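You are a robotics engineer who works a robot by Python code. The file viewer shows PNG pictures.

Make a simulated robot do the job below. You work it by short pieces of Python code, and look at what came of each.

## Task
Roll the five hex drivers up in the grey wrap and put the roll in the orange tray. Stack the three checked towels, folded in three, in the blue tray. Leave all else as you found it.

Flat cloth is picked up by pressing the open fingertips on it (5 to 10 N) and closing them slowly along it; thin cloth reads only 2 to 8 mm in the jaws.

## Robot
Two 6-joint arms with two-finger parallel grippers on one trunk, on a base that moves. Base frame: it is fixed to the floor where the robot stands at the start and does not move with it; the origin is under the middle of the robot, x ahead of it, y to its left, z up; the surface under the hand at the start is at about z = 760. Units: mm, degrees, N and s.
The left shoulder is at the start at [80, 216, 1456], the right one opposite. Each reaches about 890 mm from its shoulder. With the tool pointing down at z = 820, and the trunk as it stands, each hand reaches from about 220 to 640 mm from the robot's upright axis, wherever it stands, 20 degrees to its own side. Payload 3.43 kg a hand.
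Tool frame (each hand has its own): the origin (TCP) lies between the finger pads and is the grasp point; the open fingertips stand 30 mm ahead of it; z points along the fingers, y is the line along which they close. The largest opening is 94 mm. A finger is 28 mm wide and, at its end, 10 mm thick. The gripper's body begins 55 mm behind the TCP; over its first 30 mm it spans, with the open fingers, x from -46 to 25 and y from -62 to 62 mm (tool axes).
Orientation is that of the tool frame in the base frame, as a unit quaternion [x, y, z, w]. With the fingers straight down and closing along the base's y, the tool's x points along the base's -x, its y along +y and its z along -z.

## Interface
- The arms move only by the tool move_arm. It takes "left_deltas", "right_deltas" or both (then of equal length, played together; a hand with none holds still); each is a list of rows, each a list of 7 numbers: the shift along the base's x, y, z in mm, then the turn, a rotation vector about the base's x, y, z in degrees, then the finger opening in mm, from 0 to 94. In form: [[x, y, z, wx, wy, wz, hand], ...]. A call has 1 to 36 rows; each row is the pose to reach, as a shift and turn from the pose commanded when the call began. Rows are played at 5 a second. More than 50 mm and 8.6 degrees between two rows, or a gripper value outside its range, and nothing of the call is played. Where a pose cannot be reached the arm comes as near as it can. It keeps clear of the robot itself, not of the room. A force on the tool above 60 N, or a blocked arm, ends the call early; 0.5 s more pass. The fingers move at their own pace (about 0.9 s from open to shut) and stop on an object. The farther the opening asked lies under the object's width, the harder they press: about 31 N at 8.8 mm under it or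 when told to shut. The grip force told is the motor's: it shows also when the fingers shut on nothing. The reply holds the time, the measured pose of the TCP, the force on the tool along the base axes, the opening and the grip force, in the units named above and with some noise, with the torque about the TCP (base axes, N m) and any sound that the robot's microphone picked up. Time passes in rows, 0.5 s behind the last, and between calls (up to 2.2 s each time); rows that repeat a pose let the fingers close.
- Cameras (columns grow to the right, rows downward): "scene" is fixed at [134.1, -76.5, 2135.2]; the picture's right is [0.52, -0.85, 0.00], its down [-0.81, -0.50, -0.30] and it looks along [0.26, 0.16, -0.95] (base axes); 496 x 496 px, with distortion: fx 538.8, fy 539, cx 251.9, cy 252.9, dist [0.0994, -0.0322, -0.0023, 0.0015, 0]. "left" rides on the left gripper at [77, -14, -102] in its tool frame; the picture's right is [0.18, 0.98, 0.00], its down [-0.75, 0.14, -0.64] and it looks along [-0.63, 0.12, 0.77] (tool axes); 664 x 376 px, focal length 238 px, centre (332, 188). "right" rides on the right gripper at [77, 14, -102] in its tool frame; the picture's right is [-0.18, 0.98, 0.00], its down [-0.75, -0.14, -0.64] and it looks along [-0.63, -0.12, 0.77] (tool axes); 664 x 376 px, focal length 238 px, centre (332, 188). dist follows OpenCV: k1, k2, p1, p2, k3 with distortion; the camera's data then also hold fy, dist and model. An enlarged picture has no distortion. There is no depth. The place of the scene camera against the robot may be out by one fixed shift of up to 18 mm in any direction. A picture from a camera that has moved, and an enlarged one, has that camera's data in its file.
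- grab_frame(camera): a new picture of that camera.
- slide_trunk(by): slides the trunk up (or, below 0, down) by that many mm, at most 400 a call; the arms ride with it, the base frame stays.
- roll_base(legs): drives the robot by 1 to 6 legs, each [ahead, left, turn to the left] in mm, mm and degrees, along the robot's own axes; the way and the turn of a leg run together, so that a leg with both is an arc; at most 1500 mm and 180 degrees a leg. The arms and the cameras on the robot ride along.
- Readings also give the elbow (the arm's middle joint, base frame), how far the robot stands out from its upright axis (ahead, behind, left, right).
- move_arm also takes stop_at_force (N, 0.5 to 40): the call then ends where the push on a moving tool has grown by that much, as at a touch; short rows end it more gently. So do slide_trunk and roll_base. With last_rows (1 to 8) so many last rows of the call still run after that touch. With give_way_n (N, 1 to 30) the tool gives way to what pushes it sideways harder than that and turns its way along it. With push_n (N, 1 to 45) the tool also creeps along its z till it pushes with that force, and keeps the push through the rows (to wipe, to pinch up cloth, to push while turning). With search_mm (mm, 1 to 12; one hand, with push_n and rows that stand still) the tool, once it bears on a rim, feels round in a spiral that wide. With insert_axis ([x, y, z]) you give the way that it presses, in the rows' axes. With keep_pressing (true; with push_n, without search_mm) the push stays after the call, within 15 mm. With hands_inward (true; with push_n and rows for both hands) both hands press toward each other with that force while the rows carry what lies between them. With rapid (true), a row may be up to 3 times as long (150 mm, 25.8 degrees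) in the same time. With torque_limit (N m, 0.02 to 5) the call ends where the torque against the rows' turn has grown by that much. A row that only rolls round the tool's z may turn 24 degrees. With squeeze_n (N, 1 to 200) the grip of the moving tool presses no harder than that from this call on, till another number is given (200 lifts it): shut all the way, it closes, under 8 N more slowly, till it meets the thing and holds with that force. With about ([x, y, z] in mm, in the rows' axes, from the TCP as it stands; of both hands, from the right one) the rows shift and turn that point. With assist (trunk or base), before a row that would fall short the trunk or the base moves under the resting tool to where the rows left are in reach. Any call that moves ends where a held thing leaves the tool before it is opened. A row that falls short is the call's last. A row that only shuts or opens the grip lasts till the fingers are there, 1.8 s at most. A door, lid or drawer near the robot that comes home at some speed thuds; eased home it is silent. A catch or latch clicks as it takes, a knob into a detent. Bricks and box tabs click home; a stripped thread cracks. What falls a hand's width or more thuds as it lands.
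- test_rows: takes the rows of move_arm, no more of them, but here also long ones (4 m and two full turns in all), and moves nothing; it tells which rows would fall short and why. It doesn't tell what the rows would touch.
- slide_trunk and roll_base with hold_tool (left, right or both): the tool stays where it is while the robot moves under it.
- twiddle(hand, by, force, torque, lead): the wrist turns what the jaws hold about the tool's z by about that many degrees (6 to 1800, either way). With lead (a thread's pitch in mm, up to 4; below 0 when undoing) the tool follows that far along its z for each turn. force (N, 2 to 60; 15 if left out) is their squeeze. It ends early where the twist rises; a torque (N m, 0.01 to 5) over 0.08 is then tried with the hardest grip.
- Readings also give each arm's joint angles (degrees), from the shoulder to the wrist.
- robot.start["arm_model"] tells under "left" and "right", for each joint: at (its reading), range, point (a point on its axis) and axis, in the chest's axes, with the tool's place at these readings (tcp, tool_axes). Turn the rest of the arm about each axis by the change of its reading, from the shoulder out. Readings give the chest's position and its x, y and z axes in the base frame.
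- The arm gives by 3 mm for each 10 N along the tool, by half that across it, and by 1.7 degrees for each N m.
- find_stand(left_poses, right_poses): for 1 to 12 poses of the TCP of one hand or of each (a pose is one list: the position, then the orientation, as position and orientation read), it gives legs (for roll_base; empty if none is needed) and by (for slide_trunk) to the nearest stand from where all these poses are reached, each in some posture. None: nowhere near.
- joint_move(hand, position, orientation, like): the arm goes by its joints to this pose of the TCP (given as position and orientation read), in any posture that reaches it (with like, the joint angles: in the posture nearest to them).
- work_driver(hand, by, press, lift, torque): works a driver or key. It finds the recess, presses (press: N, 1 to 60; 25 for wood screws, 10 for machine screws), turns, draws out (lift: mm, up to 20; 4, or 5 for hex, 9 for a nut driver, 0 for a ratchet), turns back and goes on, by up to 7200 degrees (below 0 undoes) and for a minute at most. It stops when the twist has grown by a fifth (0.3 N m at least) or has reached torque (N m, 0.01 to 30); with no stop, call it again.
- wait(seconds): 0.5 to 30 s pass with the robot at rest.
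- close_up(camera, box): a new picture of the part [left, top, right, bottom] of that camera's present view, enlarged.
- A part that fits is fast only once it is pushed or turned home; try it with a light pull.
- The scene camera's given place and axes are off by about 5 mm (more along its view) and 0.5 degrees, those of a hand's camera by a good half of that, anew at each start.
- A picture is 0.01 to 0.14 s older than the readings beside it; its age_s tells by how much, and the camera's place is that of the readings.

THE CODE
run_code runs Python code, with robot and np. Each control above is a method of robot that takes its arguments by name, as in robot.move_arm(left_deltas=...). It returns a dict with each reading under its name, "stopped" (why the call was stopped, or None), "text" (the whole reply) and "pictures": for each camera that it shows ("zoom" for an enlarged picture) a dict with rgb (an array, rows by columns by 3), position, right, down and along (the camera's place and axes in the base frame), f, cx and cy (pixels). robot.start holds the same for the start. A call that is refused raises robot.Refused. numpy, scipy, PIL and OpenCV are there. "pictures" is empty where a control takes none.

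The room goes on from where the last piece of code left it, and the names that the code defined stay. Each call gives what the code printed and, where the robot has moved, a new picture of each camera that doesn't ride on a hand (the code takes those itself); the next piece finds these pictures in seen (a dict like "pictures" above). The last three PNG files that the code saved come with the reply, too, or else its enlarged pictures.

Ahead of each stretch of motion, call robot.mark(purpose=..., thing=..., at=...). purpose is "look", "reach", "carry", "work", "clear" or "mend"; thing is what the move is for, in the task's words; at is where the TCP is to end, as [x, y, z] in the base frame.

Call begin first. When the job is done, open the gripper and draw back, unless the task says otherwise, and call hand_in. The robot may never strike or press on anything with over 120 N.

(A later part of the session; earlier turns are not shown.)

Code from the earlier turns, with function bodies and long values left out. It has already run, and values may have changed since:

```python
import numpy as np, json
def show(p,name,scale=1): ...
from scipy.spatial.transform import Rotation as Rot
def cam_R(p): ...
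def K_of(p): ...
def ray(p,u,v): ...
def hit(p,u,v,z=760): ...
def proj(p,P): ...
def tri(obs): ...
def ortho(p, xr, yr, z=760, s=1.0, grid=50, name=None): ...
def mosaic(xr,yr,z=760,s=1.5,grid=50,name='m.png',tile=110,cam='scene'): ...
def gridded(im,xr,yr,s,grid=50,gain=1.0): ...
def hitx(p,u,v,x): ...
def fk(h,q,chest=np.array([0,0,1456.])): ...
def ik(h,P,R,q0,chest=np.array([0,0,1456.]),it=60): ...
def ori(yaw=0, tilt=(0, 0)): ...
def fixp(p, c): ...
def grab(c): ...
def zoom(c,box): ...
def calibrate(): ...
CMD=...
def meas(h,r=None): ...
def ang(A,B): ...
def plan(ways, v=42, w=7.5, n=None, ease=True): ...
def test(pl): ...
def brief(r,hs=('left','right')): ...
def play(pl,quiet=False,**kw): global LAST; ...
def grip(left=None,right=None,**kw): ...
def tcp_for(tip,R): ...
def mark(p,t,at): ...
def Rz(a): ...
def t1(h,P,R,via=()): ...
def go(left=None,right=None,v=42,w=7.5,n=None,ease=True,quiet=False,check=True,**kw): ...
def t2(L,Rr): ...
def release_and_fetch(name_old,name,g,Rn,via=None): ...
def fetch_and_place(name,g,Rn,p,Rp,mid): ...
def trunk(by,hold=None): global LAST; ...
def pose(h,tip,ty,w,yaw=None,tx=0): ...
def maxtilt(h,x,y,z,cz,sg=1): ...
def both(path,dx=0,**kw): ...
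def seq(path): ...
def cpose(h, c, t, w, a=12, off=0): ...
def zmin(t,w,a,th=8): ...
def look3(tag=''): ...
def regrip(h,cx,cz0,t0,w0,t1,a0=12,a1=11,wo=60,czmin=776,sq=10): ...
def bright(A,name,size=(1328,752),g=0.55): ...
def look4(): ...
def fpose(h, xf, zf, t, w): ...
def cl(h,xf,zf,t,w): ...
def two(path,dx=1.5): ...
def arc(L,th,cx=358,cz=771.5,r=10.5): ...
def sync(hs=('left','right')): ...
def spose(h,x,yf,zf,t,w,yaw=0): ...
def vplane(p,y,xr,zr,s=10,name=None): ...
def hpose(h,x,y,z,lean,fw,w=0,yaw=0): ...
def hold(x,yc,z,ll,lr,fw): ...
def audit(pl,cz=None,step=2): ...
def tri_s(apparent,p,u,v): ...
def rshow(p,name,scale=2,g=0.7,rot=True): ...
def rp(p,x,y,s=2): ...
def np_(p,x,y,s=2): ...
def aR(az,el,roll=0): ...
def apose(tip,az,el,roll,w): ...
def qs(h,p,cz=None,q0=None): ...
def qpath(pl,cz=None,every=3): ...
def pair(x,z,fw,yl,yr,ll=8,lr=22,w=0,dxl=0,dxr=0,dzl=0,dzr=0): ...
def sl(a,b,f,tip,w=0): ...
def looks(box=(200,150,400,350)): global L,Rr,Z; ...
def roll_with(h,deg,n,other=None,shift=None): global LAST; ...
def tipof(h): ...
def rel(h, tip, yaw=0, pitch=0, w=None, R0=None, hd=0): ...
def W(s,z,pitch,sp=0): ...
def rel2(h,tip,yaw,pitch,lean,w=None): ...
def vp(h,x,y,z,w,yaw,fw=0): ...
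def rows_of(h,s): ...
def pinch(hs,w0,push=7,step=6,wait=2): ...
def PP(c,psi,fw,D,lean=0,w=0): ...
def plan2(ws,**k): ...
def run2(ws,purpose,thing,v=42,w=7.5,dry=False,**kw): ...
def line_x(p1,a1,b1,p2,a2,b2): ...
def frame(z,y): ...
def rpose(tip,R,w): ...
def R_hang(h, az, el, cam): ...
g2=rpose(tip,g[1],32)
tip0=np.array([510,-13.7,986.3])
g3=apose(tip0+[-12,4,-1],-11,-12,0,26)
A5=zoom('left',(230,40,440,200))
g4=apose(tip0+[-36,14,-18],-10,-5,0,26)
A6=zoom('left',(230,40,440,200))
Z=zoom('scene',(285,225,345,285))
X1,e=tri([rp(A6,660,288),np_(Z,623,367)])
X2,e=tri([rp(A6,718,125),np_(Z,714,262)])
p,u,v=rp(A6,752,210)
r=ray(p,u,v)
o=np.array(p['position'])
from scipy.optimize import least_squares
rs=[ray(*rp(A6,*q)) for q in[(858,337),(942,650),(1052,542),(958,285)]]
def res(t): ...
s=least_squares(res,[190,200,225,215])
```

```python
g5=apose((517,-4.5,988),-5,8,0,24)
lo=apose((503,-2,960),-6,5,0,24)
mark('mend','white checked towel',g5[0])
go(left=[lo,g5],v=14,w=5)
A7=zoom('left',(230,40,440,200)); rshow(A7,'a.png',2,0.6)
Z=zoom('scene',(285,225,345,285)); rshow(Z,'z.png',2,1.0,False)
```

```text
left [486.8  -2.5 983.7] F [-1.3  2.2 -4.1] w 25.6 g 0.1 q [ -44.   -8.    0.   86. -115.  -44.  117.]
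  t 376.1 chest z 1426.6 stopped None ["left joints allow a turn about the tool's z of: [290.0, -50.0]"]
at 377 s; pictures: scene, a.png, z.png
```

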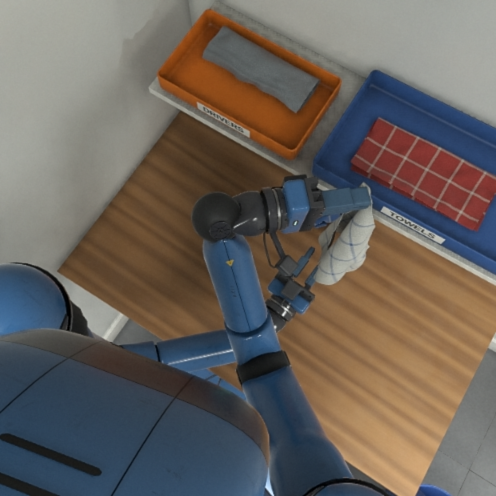

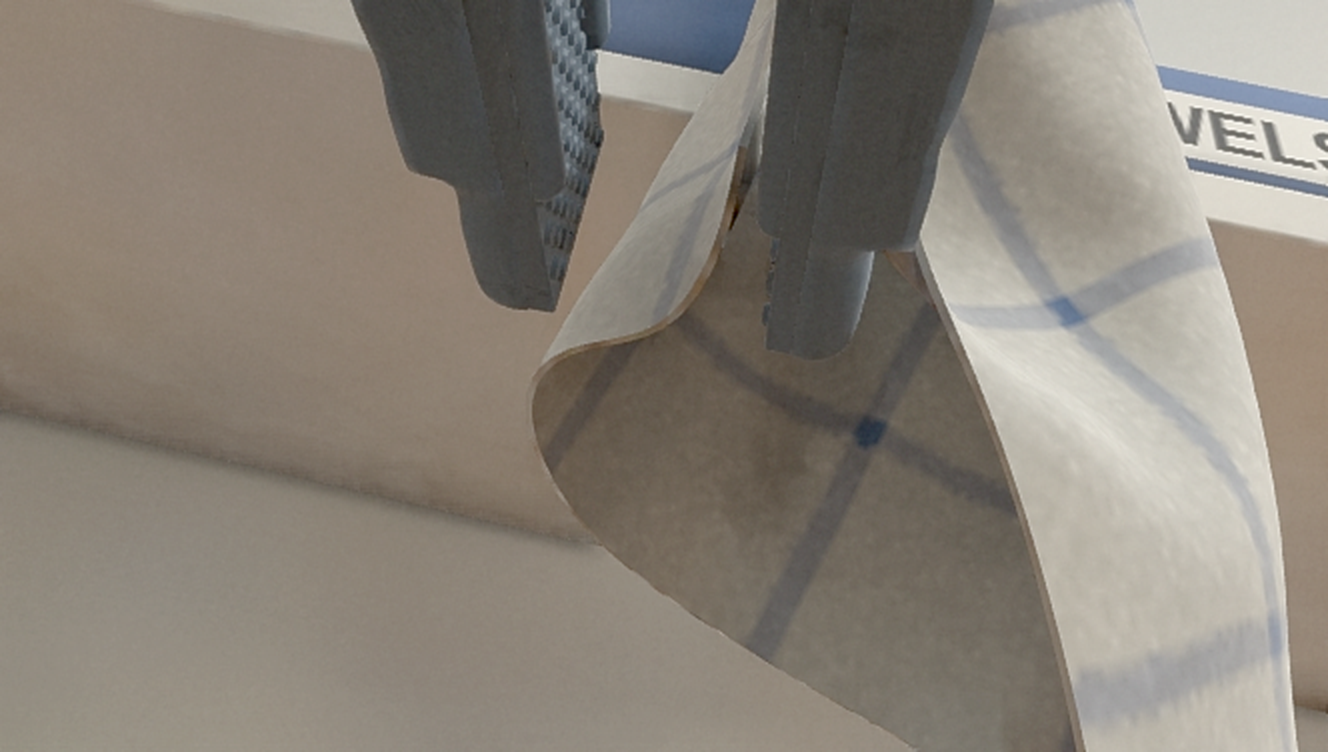

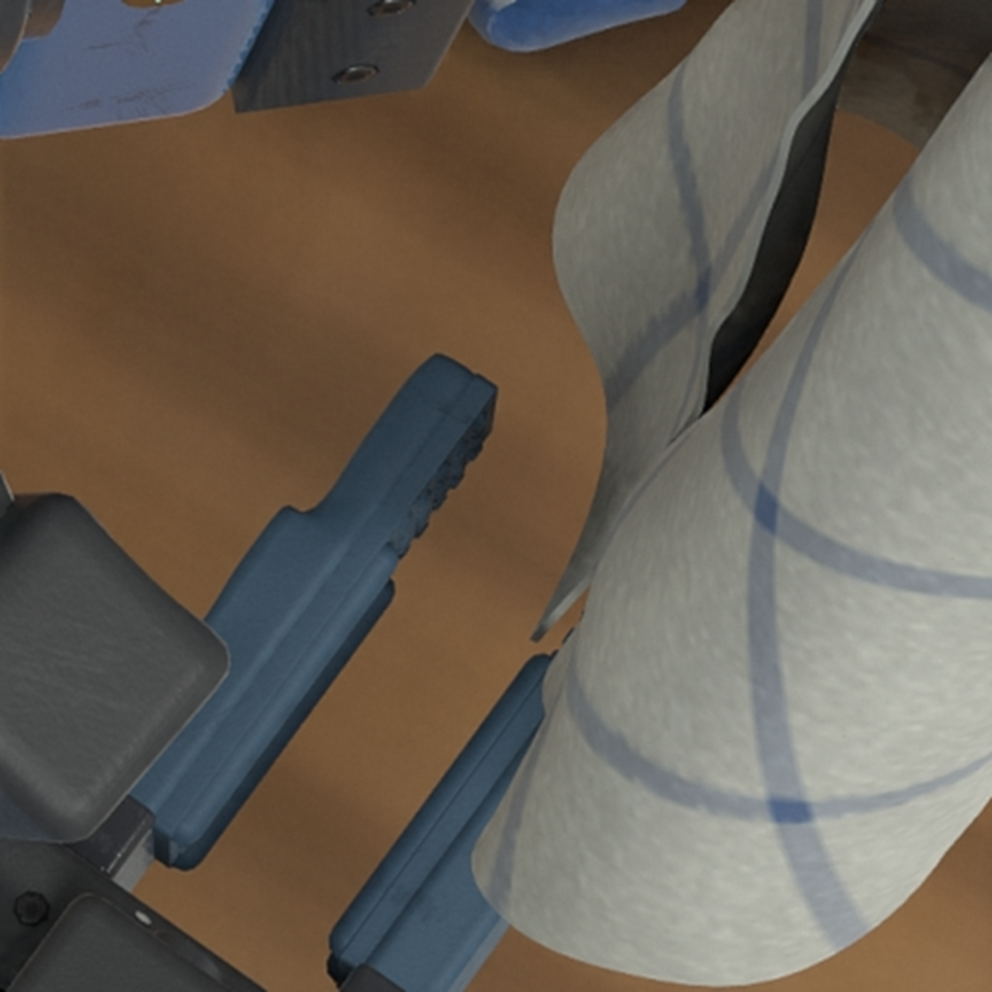

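```python
P,R=meas('left')
X,e=tri([rp(A7,742,150),np_(Z,535,638)]); c=R.T@(X-P); print(X,e,c)
if c[0]<-3:
    go(left=[rpose(tipof('left')+R@[c[0]-1,0,0],CMD['left'][1],24)],v=10,quiet=True)
grip(left=0)
A7=zoom('left',(230,40,440,200)); rshow(A7,'a.png',2,0.6)
```

```text
[493.5 -11.5 984.8] [0.7611587122088862, 0.7611587122088792] [-0.1 -8.4  7.5]
  left [486.9  -2.3 983. ] F [-1.   2.3 -3. ] w 1.8 g 30.8 q [ -44.   -8.    0.   85. -116.  -45.  118.]
  t 378.0 chest z 1426.6 stopped None ["left joints allow a turn about the tool's z of: [290.0, -50.0]"]
at 379 s; pictures: scene, a.png
```

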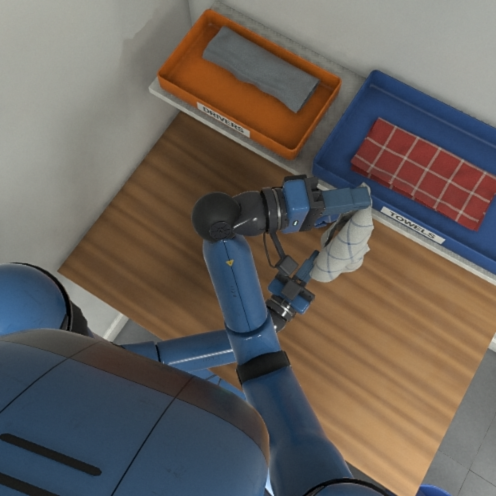

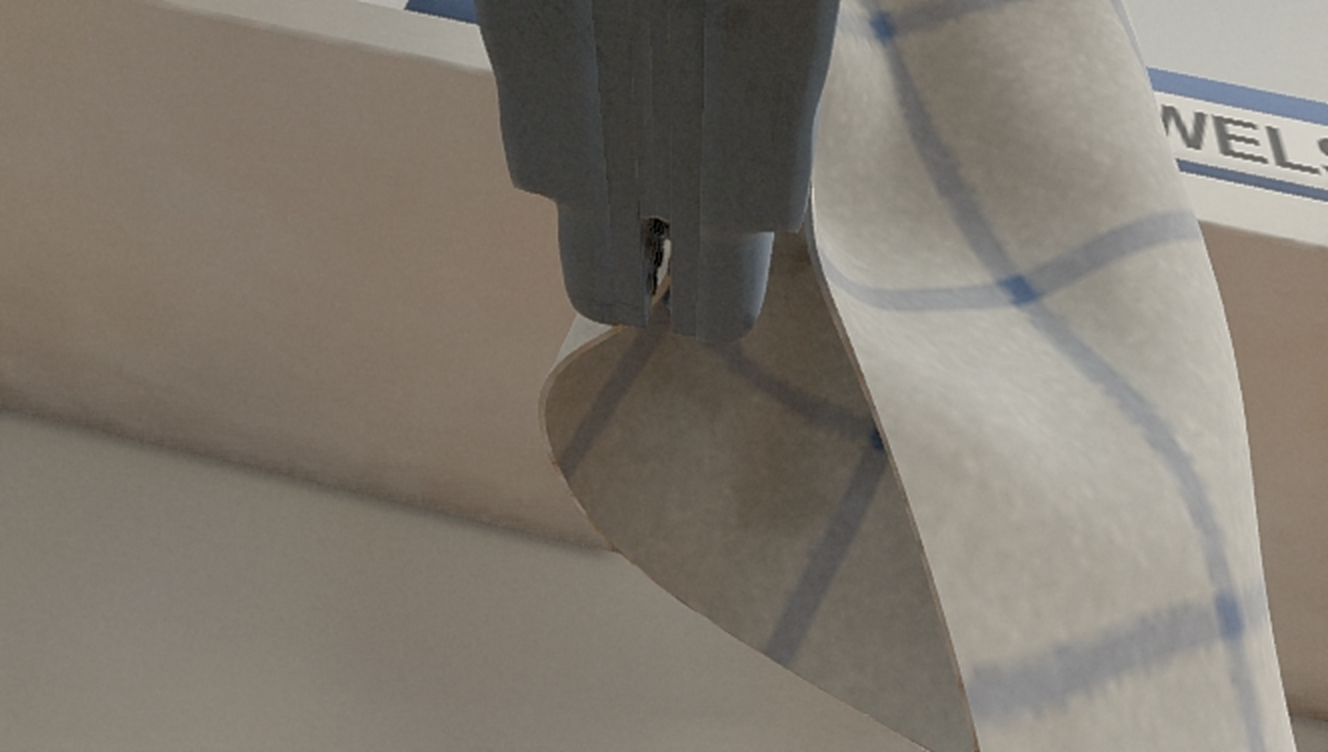

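```python
def PQ(c,psi,fw,D,ll,lr,w=0,dfl=0):
    Q=Rot.from_euler('z',psi,degrees=True).as_matrix();out=[]
    for h,s,lean,f in(('left',1,ll,fw+dfl),('right',-1,lr,fw)):
        R=Q@hpose(h,0,0,0,lean,f,w,-90*s)[1];tip=np.array(c,float)+Q@[0,s*D/2,0]
        out.append((tcp_for(tip,R),R,w))
    return out
fl,fr=PQ((545,-10,1046),-20,48,358,8,32,dfl=12)
l0,r0=tuple(CMD['left']),tuple(CMD['right'])
ways={'left':[apose((505,45,1005),-10,-18,-10,0),sl(apose((505,45,1005),-10,-18,-10,0),fl,.55,(535,125,1035)),fl],
      'right':[sl(r0,fr,.22,(505,-75,1325)),sl(r0,fr,.62,(495,-145,1210)),fr]}
pl=plan(ways,v=40,w=8); t=test(pl); print(len(pl['left']),t); audit(pl); qpath(pl,every=3)
print([round(np.linalg.norm((a[0]+30*a[1][:,2])-(b[0]+30*b[1][:,2]))) for a,b in zip(pl['left'],pl['right'])])
```

```text
16 right hand would fall short: row 10, 11, 12, 13, 14 (row 10: joint 3 at its end (1 is at the shoulder); short by 20.0 mm and 4.0 degrees; another posture of the arm reaches the last pose; with assist the robot looks for a place from which the rows are in reach)
  left least clearance (10, 15, 'hand', [530.0, 201.0, 1096.0], 1100) max y 311
  right least clearance (134, 15, 'hand', [406.0, -206.0, 1103.0], 1100) max y 167
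  left 0 [ -43.  -11.    0.   91. -109.  -40.  109.] 0.0
  left 3 [-34. -18.   0. 115. -45. -33.  37.] 0.0
  left 6 [-18. -20.   0. 121.  -4. -29. -25.] 0.0
  left 9 [ -3. -16.   0. 122.  28. -41. -77.] 0.0
  left 12 [   5.   -8.    0.  119.   35.  -55. -105.] 0.0
  left 15 [   7.    1.    0.  113.   35.  -64. -122.] 0.0
  right 0 [ -52.   32.    0.  115.  -92. -100.  -56.] 0.0
  right 3 [ -49.   26.    0.  128.  -79. -100.  -61.] 0.0
  right 6 [ -42.   16.    0.  140.  -60. -100.  -63.] 0.0
  right 9 [-29.   2.   0. 147. -35. -93. -62.] 10.1
  right 12 [ -9. -12.   0. 146.  -4. -76. -69.] 0.0
  right 15 [  7. -18.   0. 134.  24. -66. -91.] 0.0
[365, 357, 349, 343, 335, 329, 324, 322, 323, 324, 325, 327, 331, 339, 351, 358]
at 379 s; pictures: scene
```

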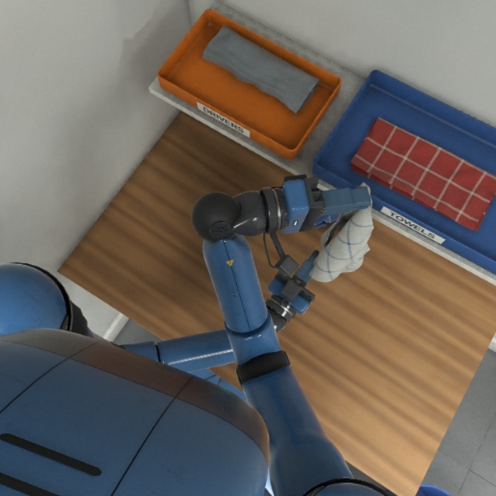

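```python
fl,fr=PQ((532,-10,1042),-20,46,358,8,32,dfl=14)
ways={'left':[apose((505,45,1005),-10,-18,-10,0),sl(apose((505,45,1005),-10,-18,-10,0),fl,.55,(530,125,1030)),fl],
      'right':[sl(r0,fr,.2,(522,-75,1315)),sl(r0,fr,.58,(532,-140,1185)),fr]}
pl=plan(ways,v=40,w=8); t=test(pl); print(len(pl['left']),t); audit(pl)
if 'every row is in reach' in t:
    mark('work','white checked towel',fl[0]); play(pl)
    looks((230,180,410,360))
```

```text
16 every row is in reach
  left least clearance (23, 15, 'hand', [517.0, 201.0, 1092.0], 1100) max y 311
  right least clearance (115, 10, 'hand', [444.0, -132.0, 1219.0], 1120) max y 168
  left [ 570.   170.6 1056.4] F [-0.5  1.3 -1.4] w 1.8 g 30.2 q [   7.   -1.    0.  115.   35.  -64. -122.]
  right [ 448.4 -186.  1059.7] F [-0.4 -0.8  2.9] w 1.7 g 30.8 q [  8. -20.   0. 136.  25. -67. -90.]
  t 382.6 chest z 1426.7 stopped None ["left joints allow a turn about the tool's z of: [50.0, -290.0]", "right joints allow a turn about the tool's z of: [260.0, -80.0]"]
at 385 s; pictures: scene, l.png, r.png, z.png
```

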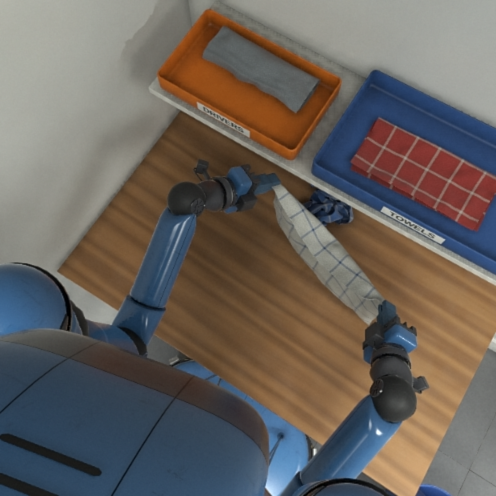

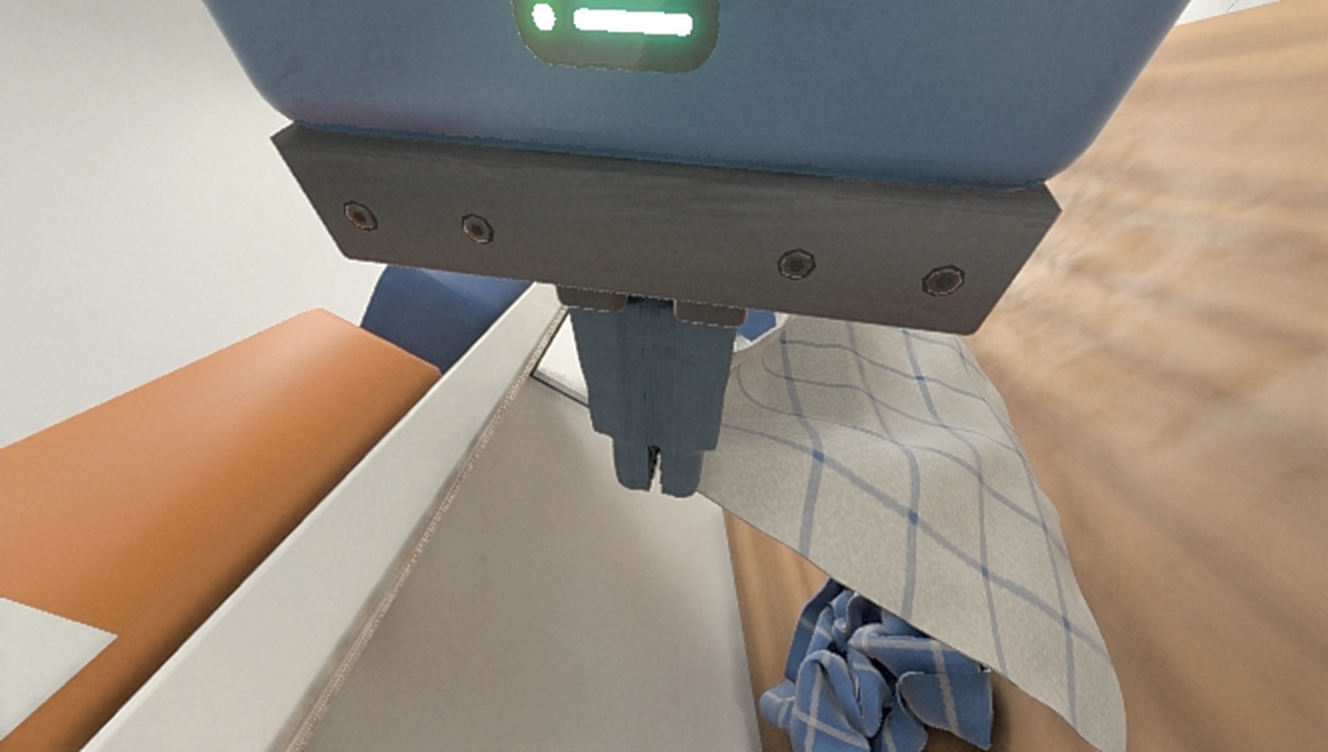

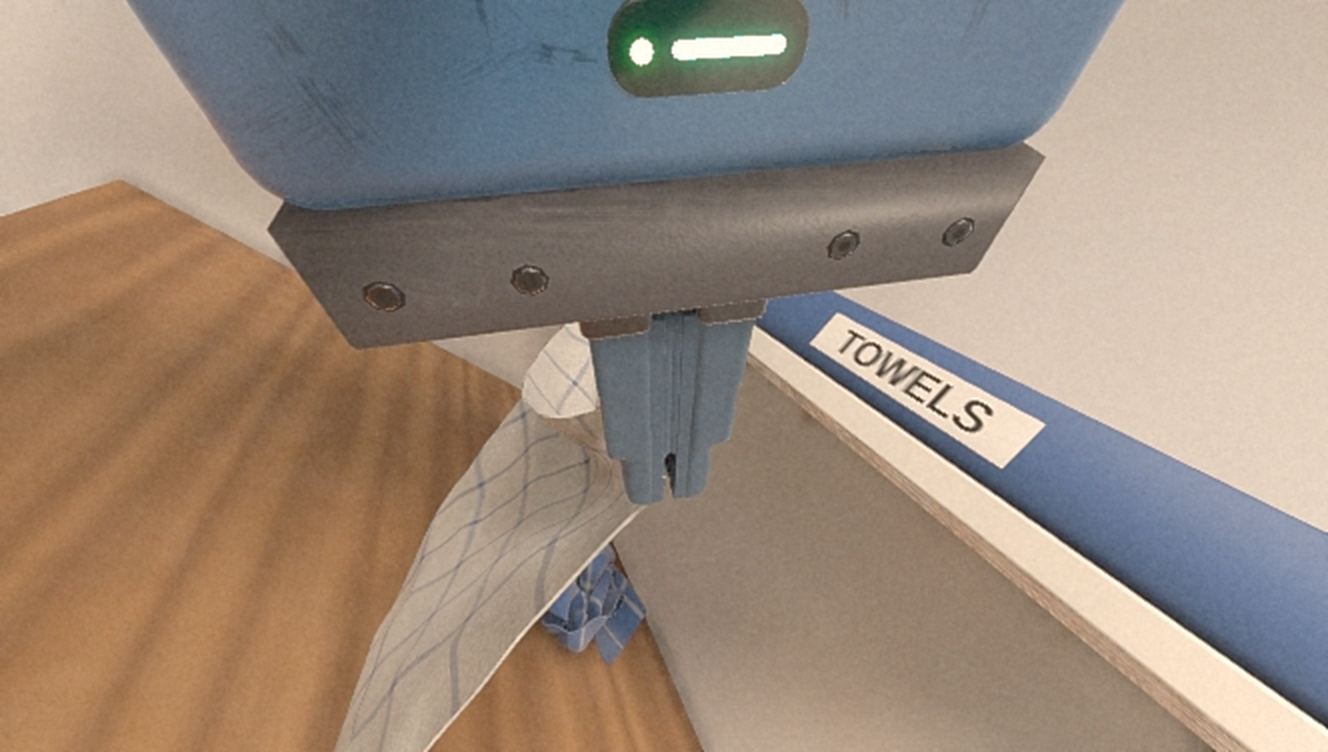

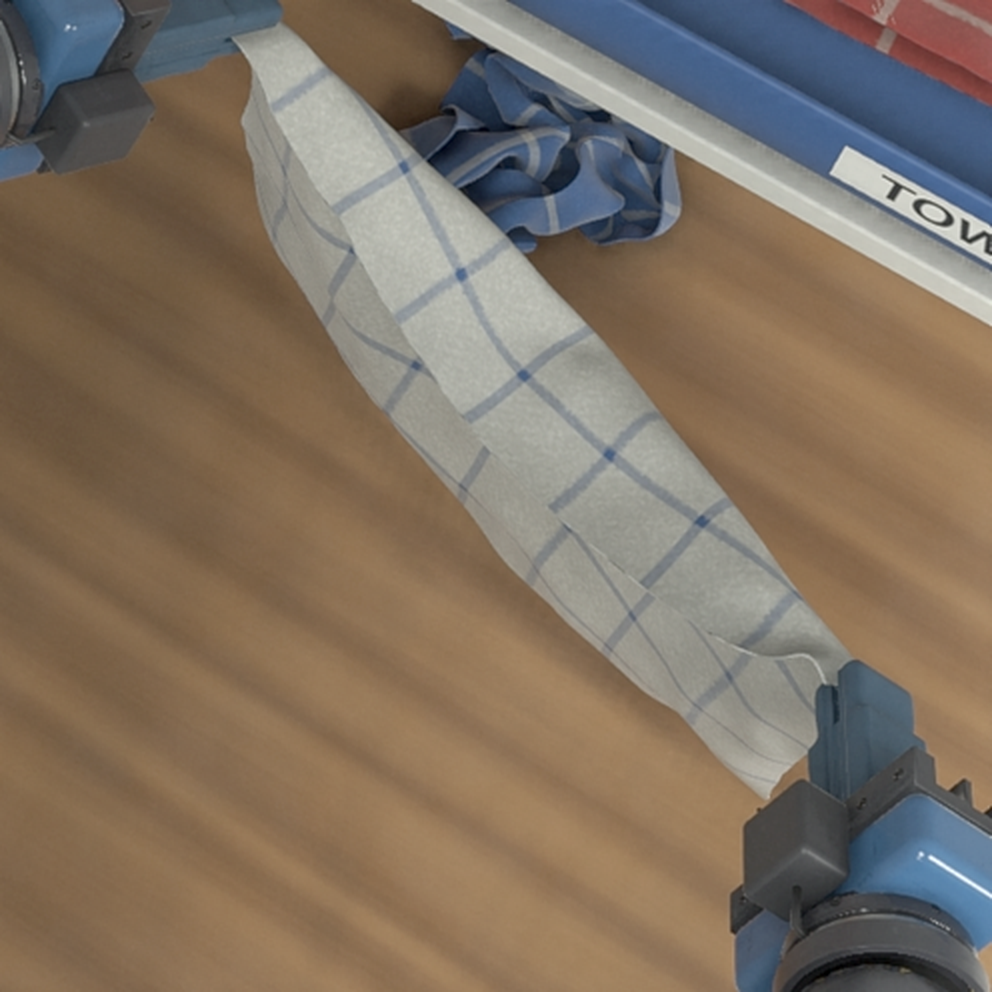

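```python
d=np.array([-np.cos(np.radians(20)),np.sin(np.radians(20)),0]); c0=np.array([532.,-10,0])
ws=[PQ(c0+d*30+[0,0,1018],-20,44,366,8,32,dfl=10),PQ(c0+d*70+[0,0,980],-20,40,370,8,31,dfl=6),PQ(c0+d*145+[0,0,900],-20,32,372,8,29),PQ(c0+d*215+[0,0,822],-20,24,372,8,27,dfl=-4),PQ(c0+d*258+[0,0,776],-20,20,372,8,26,dfl=-6)]
run2(ws,'work','white checked towel',v=[26,28,32,30,22])
L=grab('left'); rshow(L,'l.png',2,0.9)
Rr=grab('right'); rshow(Rr,'r.png',2,0.9)
m=mosaic((170,680),(-280,340),762,s=1.8,name='m.png')
```

```text
14 every row is in reach
  left least clearance (32, 0, 'hand', [509.0, 205.0, 1086.0], 1100) max y 383
  right least clearance (42, 13, 'hand', [182.0, -127.0, 860.0], 700) max y -69
  left [346.3 258.7 804.3] F [ 2.1  0.8 -0.1] w 1.8 g 31.1 q [  21.  -16.    0.  101.   16.  -80. -134.]
  right [ 213.6 -105.6  801.4] F [ 0.1 -1.4  0.6] w 1.7 g 31.0 q [-48. -42.   0. 109. -12. -36. -19.]
  t 388.5 chest z 1426.6 stopped None ["left joints allow a turn about the tool's z of: [30.0, -300.0]", "right joints allow a turn about the tool's z of: [60.0, -150.0]"]
at 388 s; pictures: scene, l.png, r.png, m.png
```

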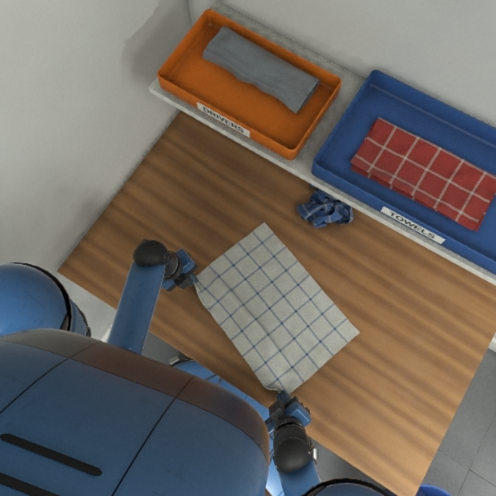

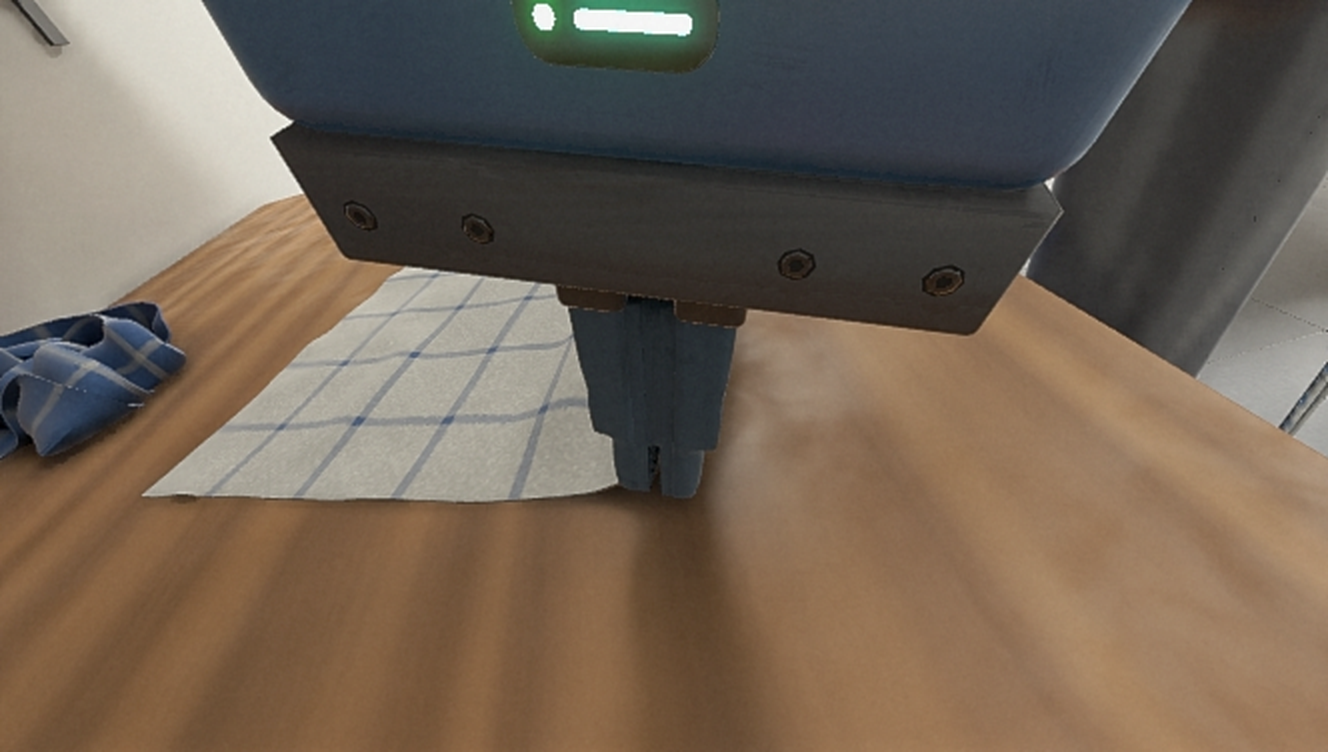

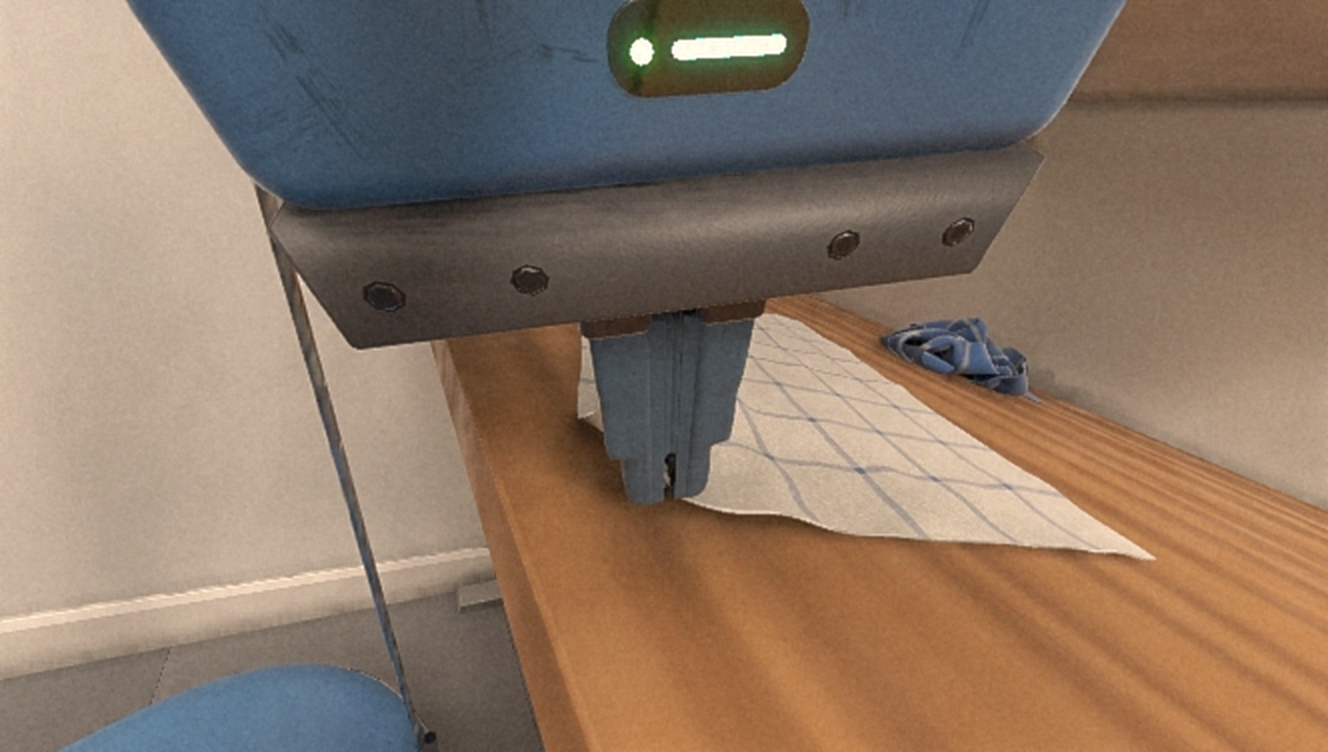

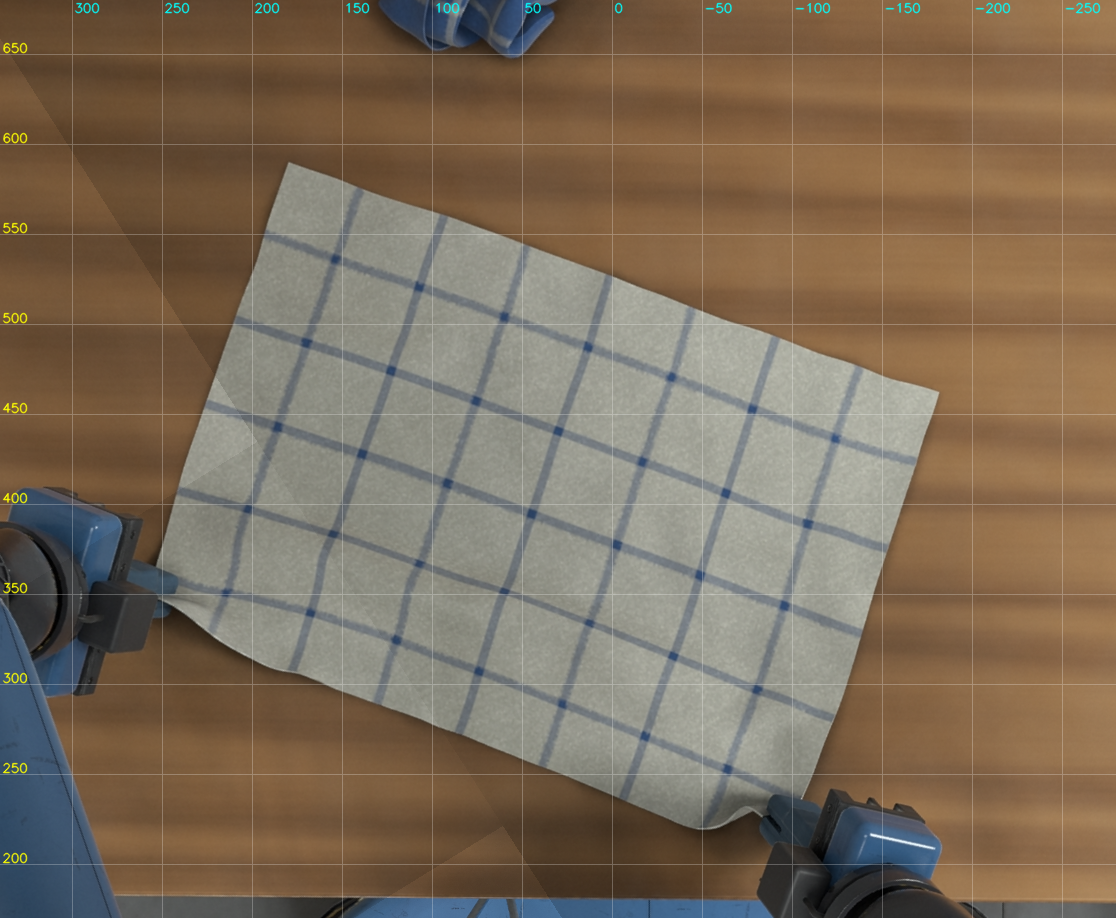

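```python
u=np.array([0.333,0.943]);v=np.array([-0.943,0.333]);e0=np.array([462.,-182])+126*u
pfar=e0+32*v;pnear=e0+239*v;YW=-19.5;print(pfar,pnear)
tl,tr=tipof('left'),tipof('right')
mark('clear','white checked towel',CMD['left'][0]+[-10,25,30])
go(left=[rel('left',tl+[0,0,1],w=22),rel('left',tl+[-6,22,6],w=24),rel('left',tl+[-8,28,35],w=28)],
   right=[rel('right',tr+[0,0,3],w=22),rel('right',tr+[-8,-22,10],w=24),rel('right',tr+[0,-30,38],w=28)],v=20,quiet=True)
m=mosaic((170,680),(-280,340),762,s=1.8,name='m.png')
pn=vp('left',*pnear,765,44,YW); pf=vp('right',*pfar,765,44,YW+180)
l0,r0=tuple(CMD['left']),tuple(CMD['right'])
ways={'left':[sl(l0,pn,.45,(325,175,820),38),sl(l0,pn,.88,(285,40,795),44),pn],
      'right':[sl(r0,pf,.45,(330,-105,820),38),sl(r0,pf,.88,(455,-60,795),44),pf]}
pl=plan(ways,v=[42,42,18],w=8.2); t=test(pl); print(len(pl['left']),t); audit(pl)
```

```text
[473.8 -52.5] [278.6  16.4]
14 every row is in reach
  left least clearance (47, 13, 'hand', [279.0, 16.0, 865.0], 700) max y 401
  right least clearance (47, 13, 'hand', [474.0, -53.0, 865.0], 700) max y 5
at 390 s; pictures: scene, m.png
```

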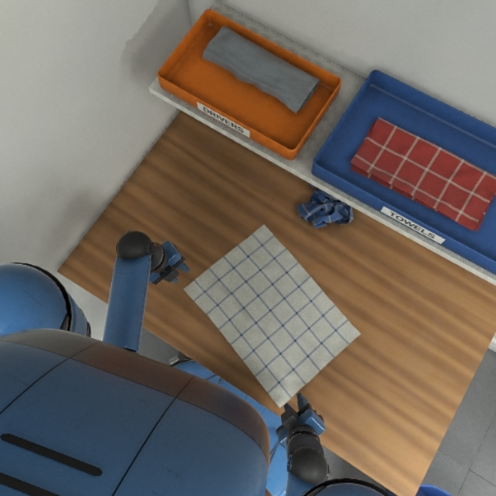

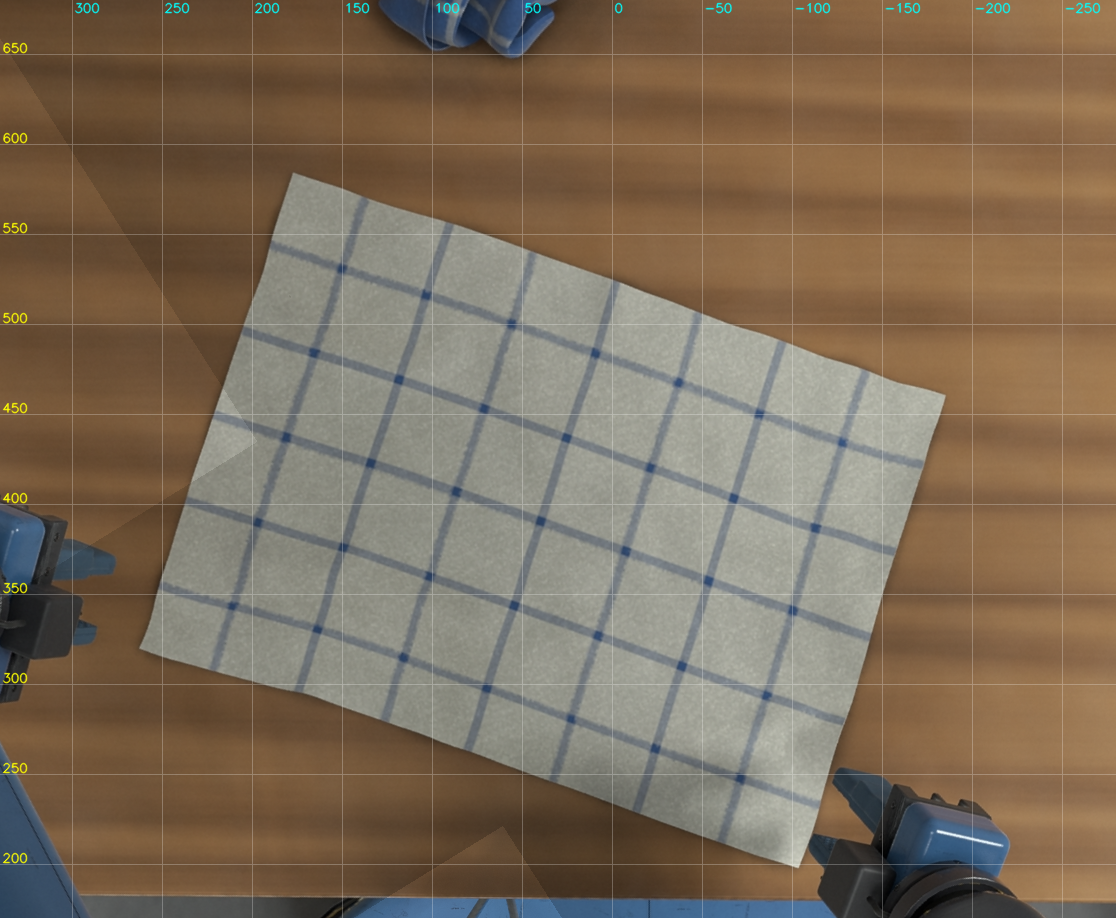

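```python
YW=-17.5;pn=vp('left',270,5.6,765,44,YW); pf=vp('right',470,-56.3,765,44,YW+180)
ways={'left':[sl(l0,pn,.45,(322,170,820),38),sl(l0,pn,.88,(278,30,795),44),pn],
      'right':[sl(r0,pf,.45,(330,-108,820),38),sl(r0,pf,.88,(452,-63,795),44),pf]}
pl=plan(ways,v=[42,42,18],w=8.2); t=test(pl); print(len(pl['left']),t)
assert 'every row is in reach' in t
mark('reach','white checked towel',pn[0]); play(pl)
mark('work','white checked towel',CMD['left'][0])
pinch(('left','right'),44)
L=grab('left'); rshow(L,'l.png',2,0.9)
Rr=grab('right'); rshow(Rr,'r.png',2,0.9)
```

```text
14 every row is in reach
  left [268.8   4.8 795.1] F [ 1.3  1.5 -0.3] w 42.4 g 0.0 q [-48. -11.   0.  96.  -0. -85.  31.]
  right [470. -56. 795.] F [ 0.1 -0.5  2.5] w 44.9 g 0.0 q [ -22.   12.    0.   70.    0.  -82. -140.]
  t 393.3 chest z 1426.6 stopped None ["left joints allow a turn about the tool's z of: [200.0, -140.0]", "right joints allow a turn about the tool's z of: [310.0, -30.0]"]
  left [268.8   4.5 791.7] F [1.6 1.5 7.5] w 2.3 g 30.4 q [-48. -10.   0.  95.  -0. -85.  31.]
  right [470.2 -55.9 791.3] F [-0.5 -1.7  7.8] w 2.3 g 23.3 q [ -22.   12.    0.   69.    0.  -81. -140.]
  t 397.1 chest z 1426.7 stopped None ["left joints allow a turn about the tool's z of: [200.0, -140.0]", "right joints allow a turn about the tool's z of: [310.0, -30.0]"]
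at 397 s; pictures: scene, l.png, r.png
```

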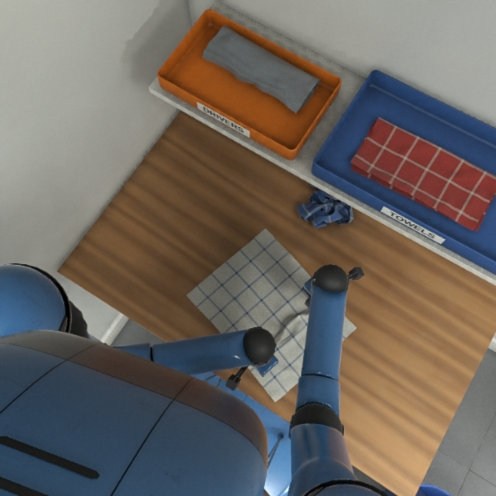

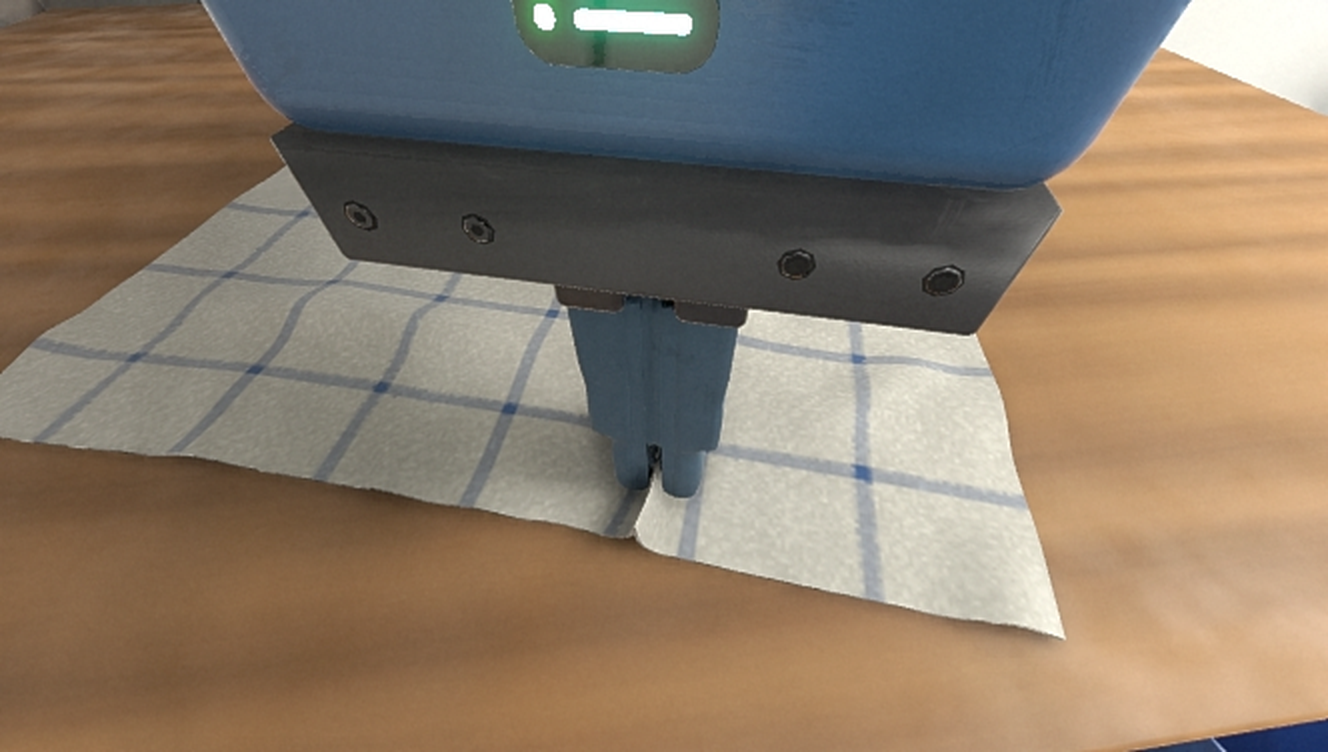

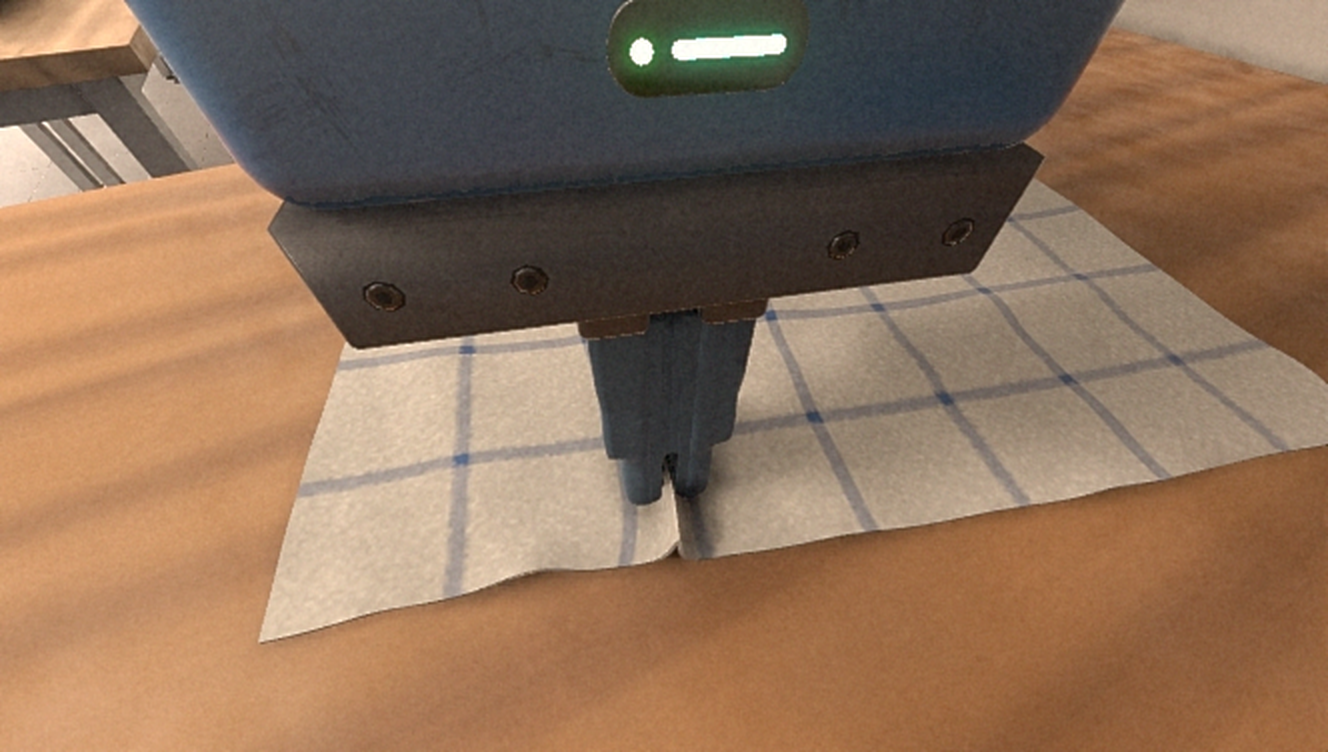

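```python
tl,tr=tipof('left'),tipof('right'); D0=np.linalg.norm(tl-tr); c=(tl+tr)/2; print(c,D0)
YC=-108; Dw=D0+3
ws=[PP(c+[4,6,40],72,0,D0+1),PP((400,-15,900),54,8,D0+2),PP((460,-45,1010),22,20,Dw),PP((517,-80,1110),0,33,Dw)]
run2(ws,'carry','white checked towel',v=[25,40,42,42],quiet=True)
sync()
trunk(80)
ws=[PP((552,-98,1290),0,48,Dw),PP((578,YC,1385),0,62,Dw)]
run2(ws,'carry','white checked towel',v=[42,36])
looks((300,110,496,306))
```

```text
[369.5 -25.7 761.5] 210.26240748169892
14 every row is in reach
  left least clearance (55, 0, 'hand', [269.0, 6.0, 873.0], 700) max y 291
  right least clearance (55, 0, 'hand', [471.0, -53.0, 873.0], 700) max y 6
  sync left [ 0.5  1.3 -3.2]
  sync right [ 0.1 -0.5 -2.2]
  left [ 500.8   27.2 1211.5] F [ 0.1  1.6 -1.2] w 2.3 g 31.4 q [ -32.   15.    0.  125.  -18. -110.  -69.]
  right [ 499.9 -186.6 1212.4] F [-0.3 -0.2  2.6] w 2.3 g 23.5 q [  -5.    8.    0.  135.   -3. -110.  -86.]
  t 402.3 chest z 1507.3 stopped None []
7 every row is in reach
  left least clearance (129, 0, 'hand', [466.0, 24.0, 1288.0], 1120) max y 191
  right least clearance (130, 0, 'hand', [466.0, -191.0, 1289.0], 1120) max y -133
  left [ 550.7   -2.  1399. ] F [-0.7  0.7 -3.6] w 2.3 g 31.8 q [ -37.   30.    0.  129.  -33. -101.  -77.]
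  right [ 551.3 -214.8 1398.6] F [-1.   0.   1.4] w 2.3 g 23.5 q [  -0.   24.    0.  143.   -0. -105.  -90.]
  t 405.0 chest z 1507.2 stopped None ["left joints allow a turn about the tool's z of: [90.0, -250.0]", "right joints allow a turn about the tool's z of: [260.0, -80.0]"]
at 406 s; pictures: scene, l.png, r.png, z.png
```

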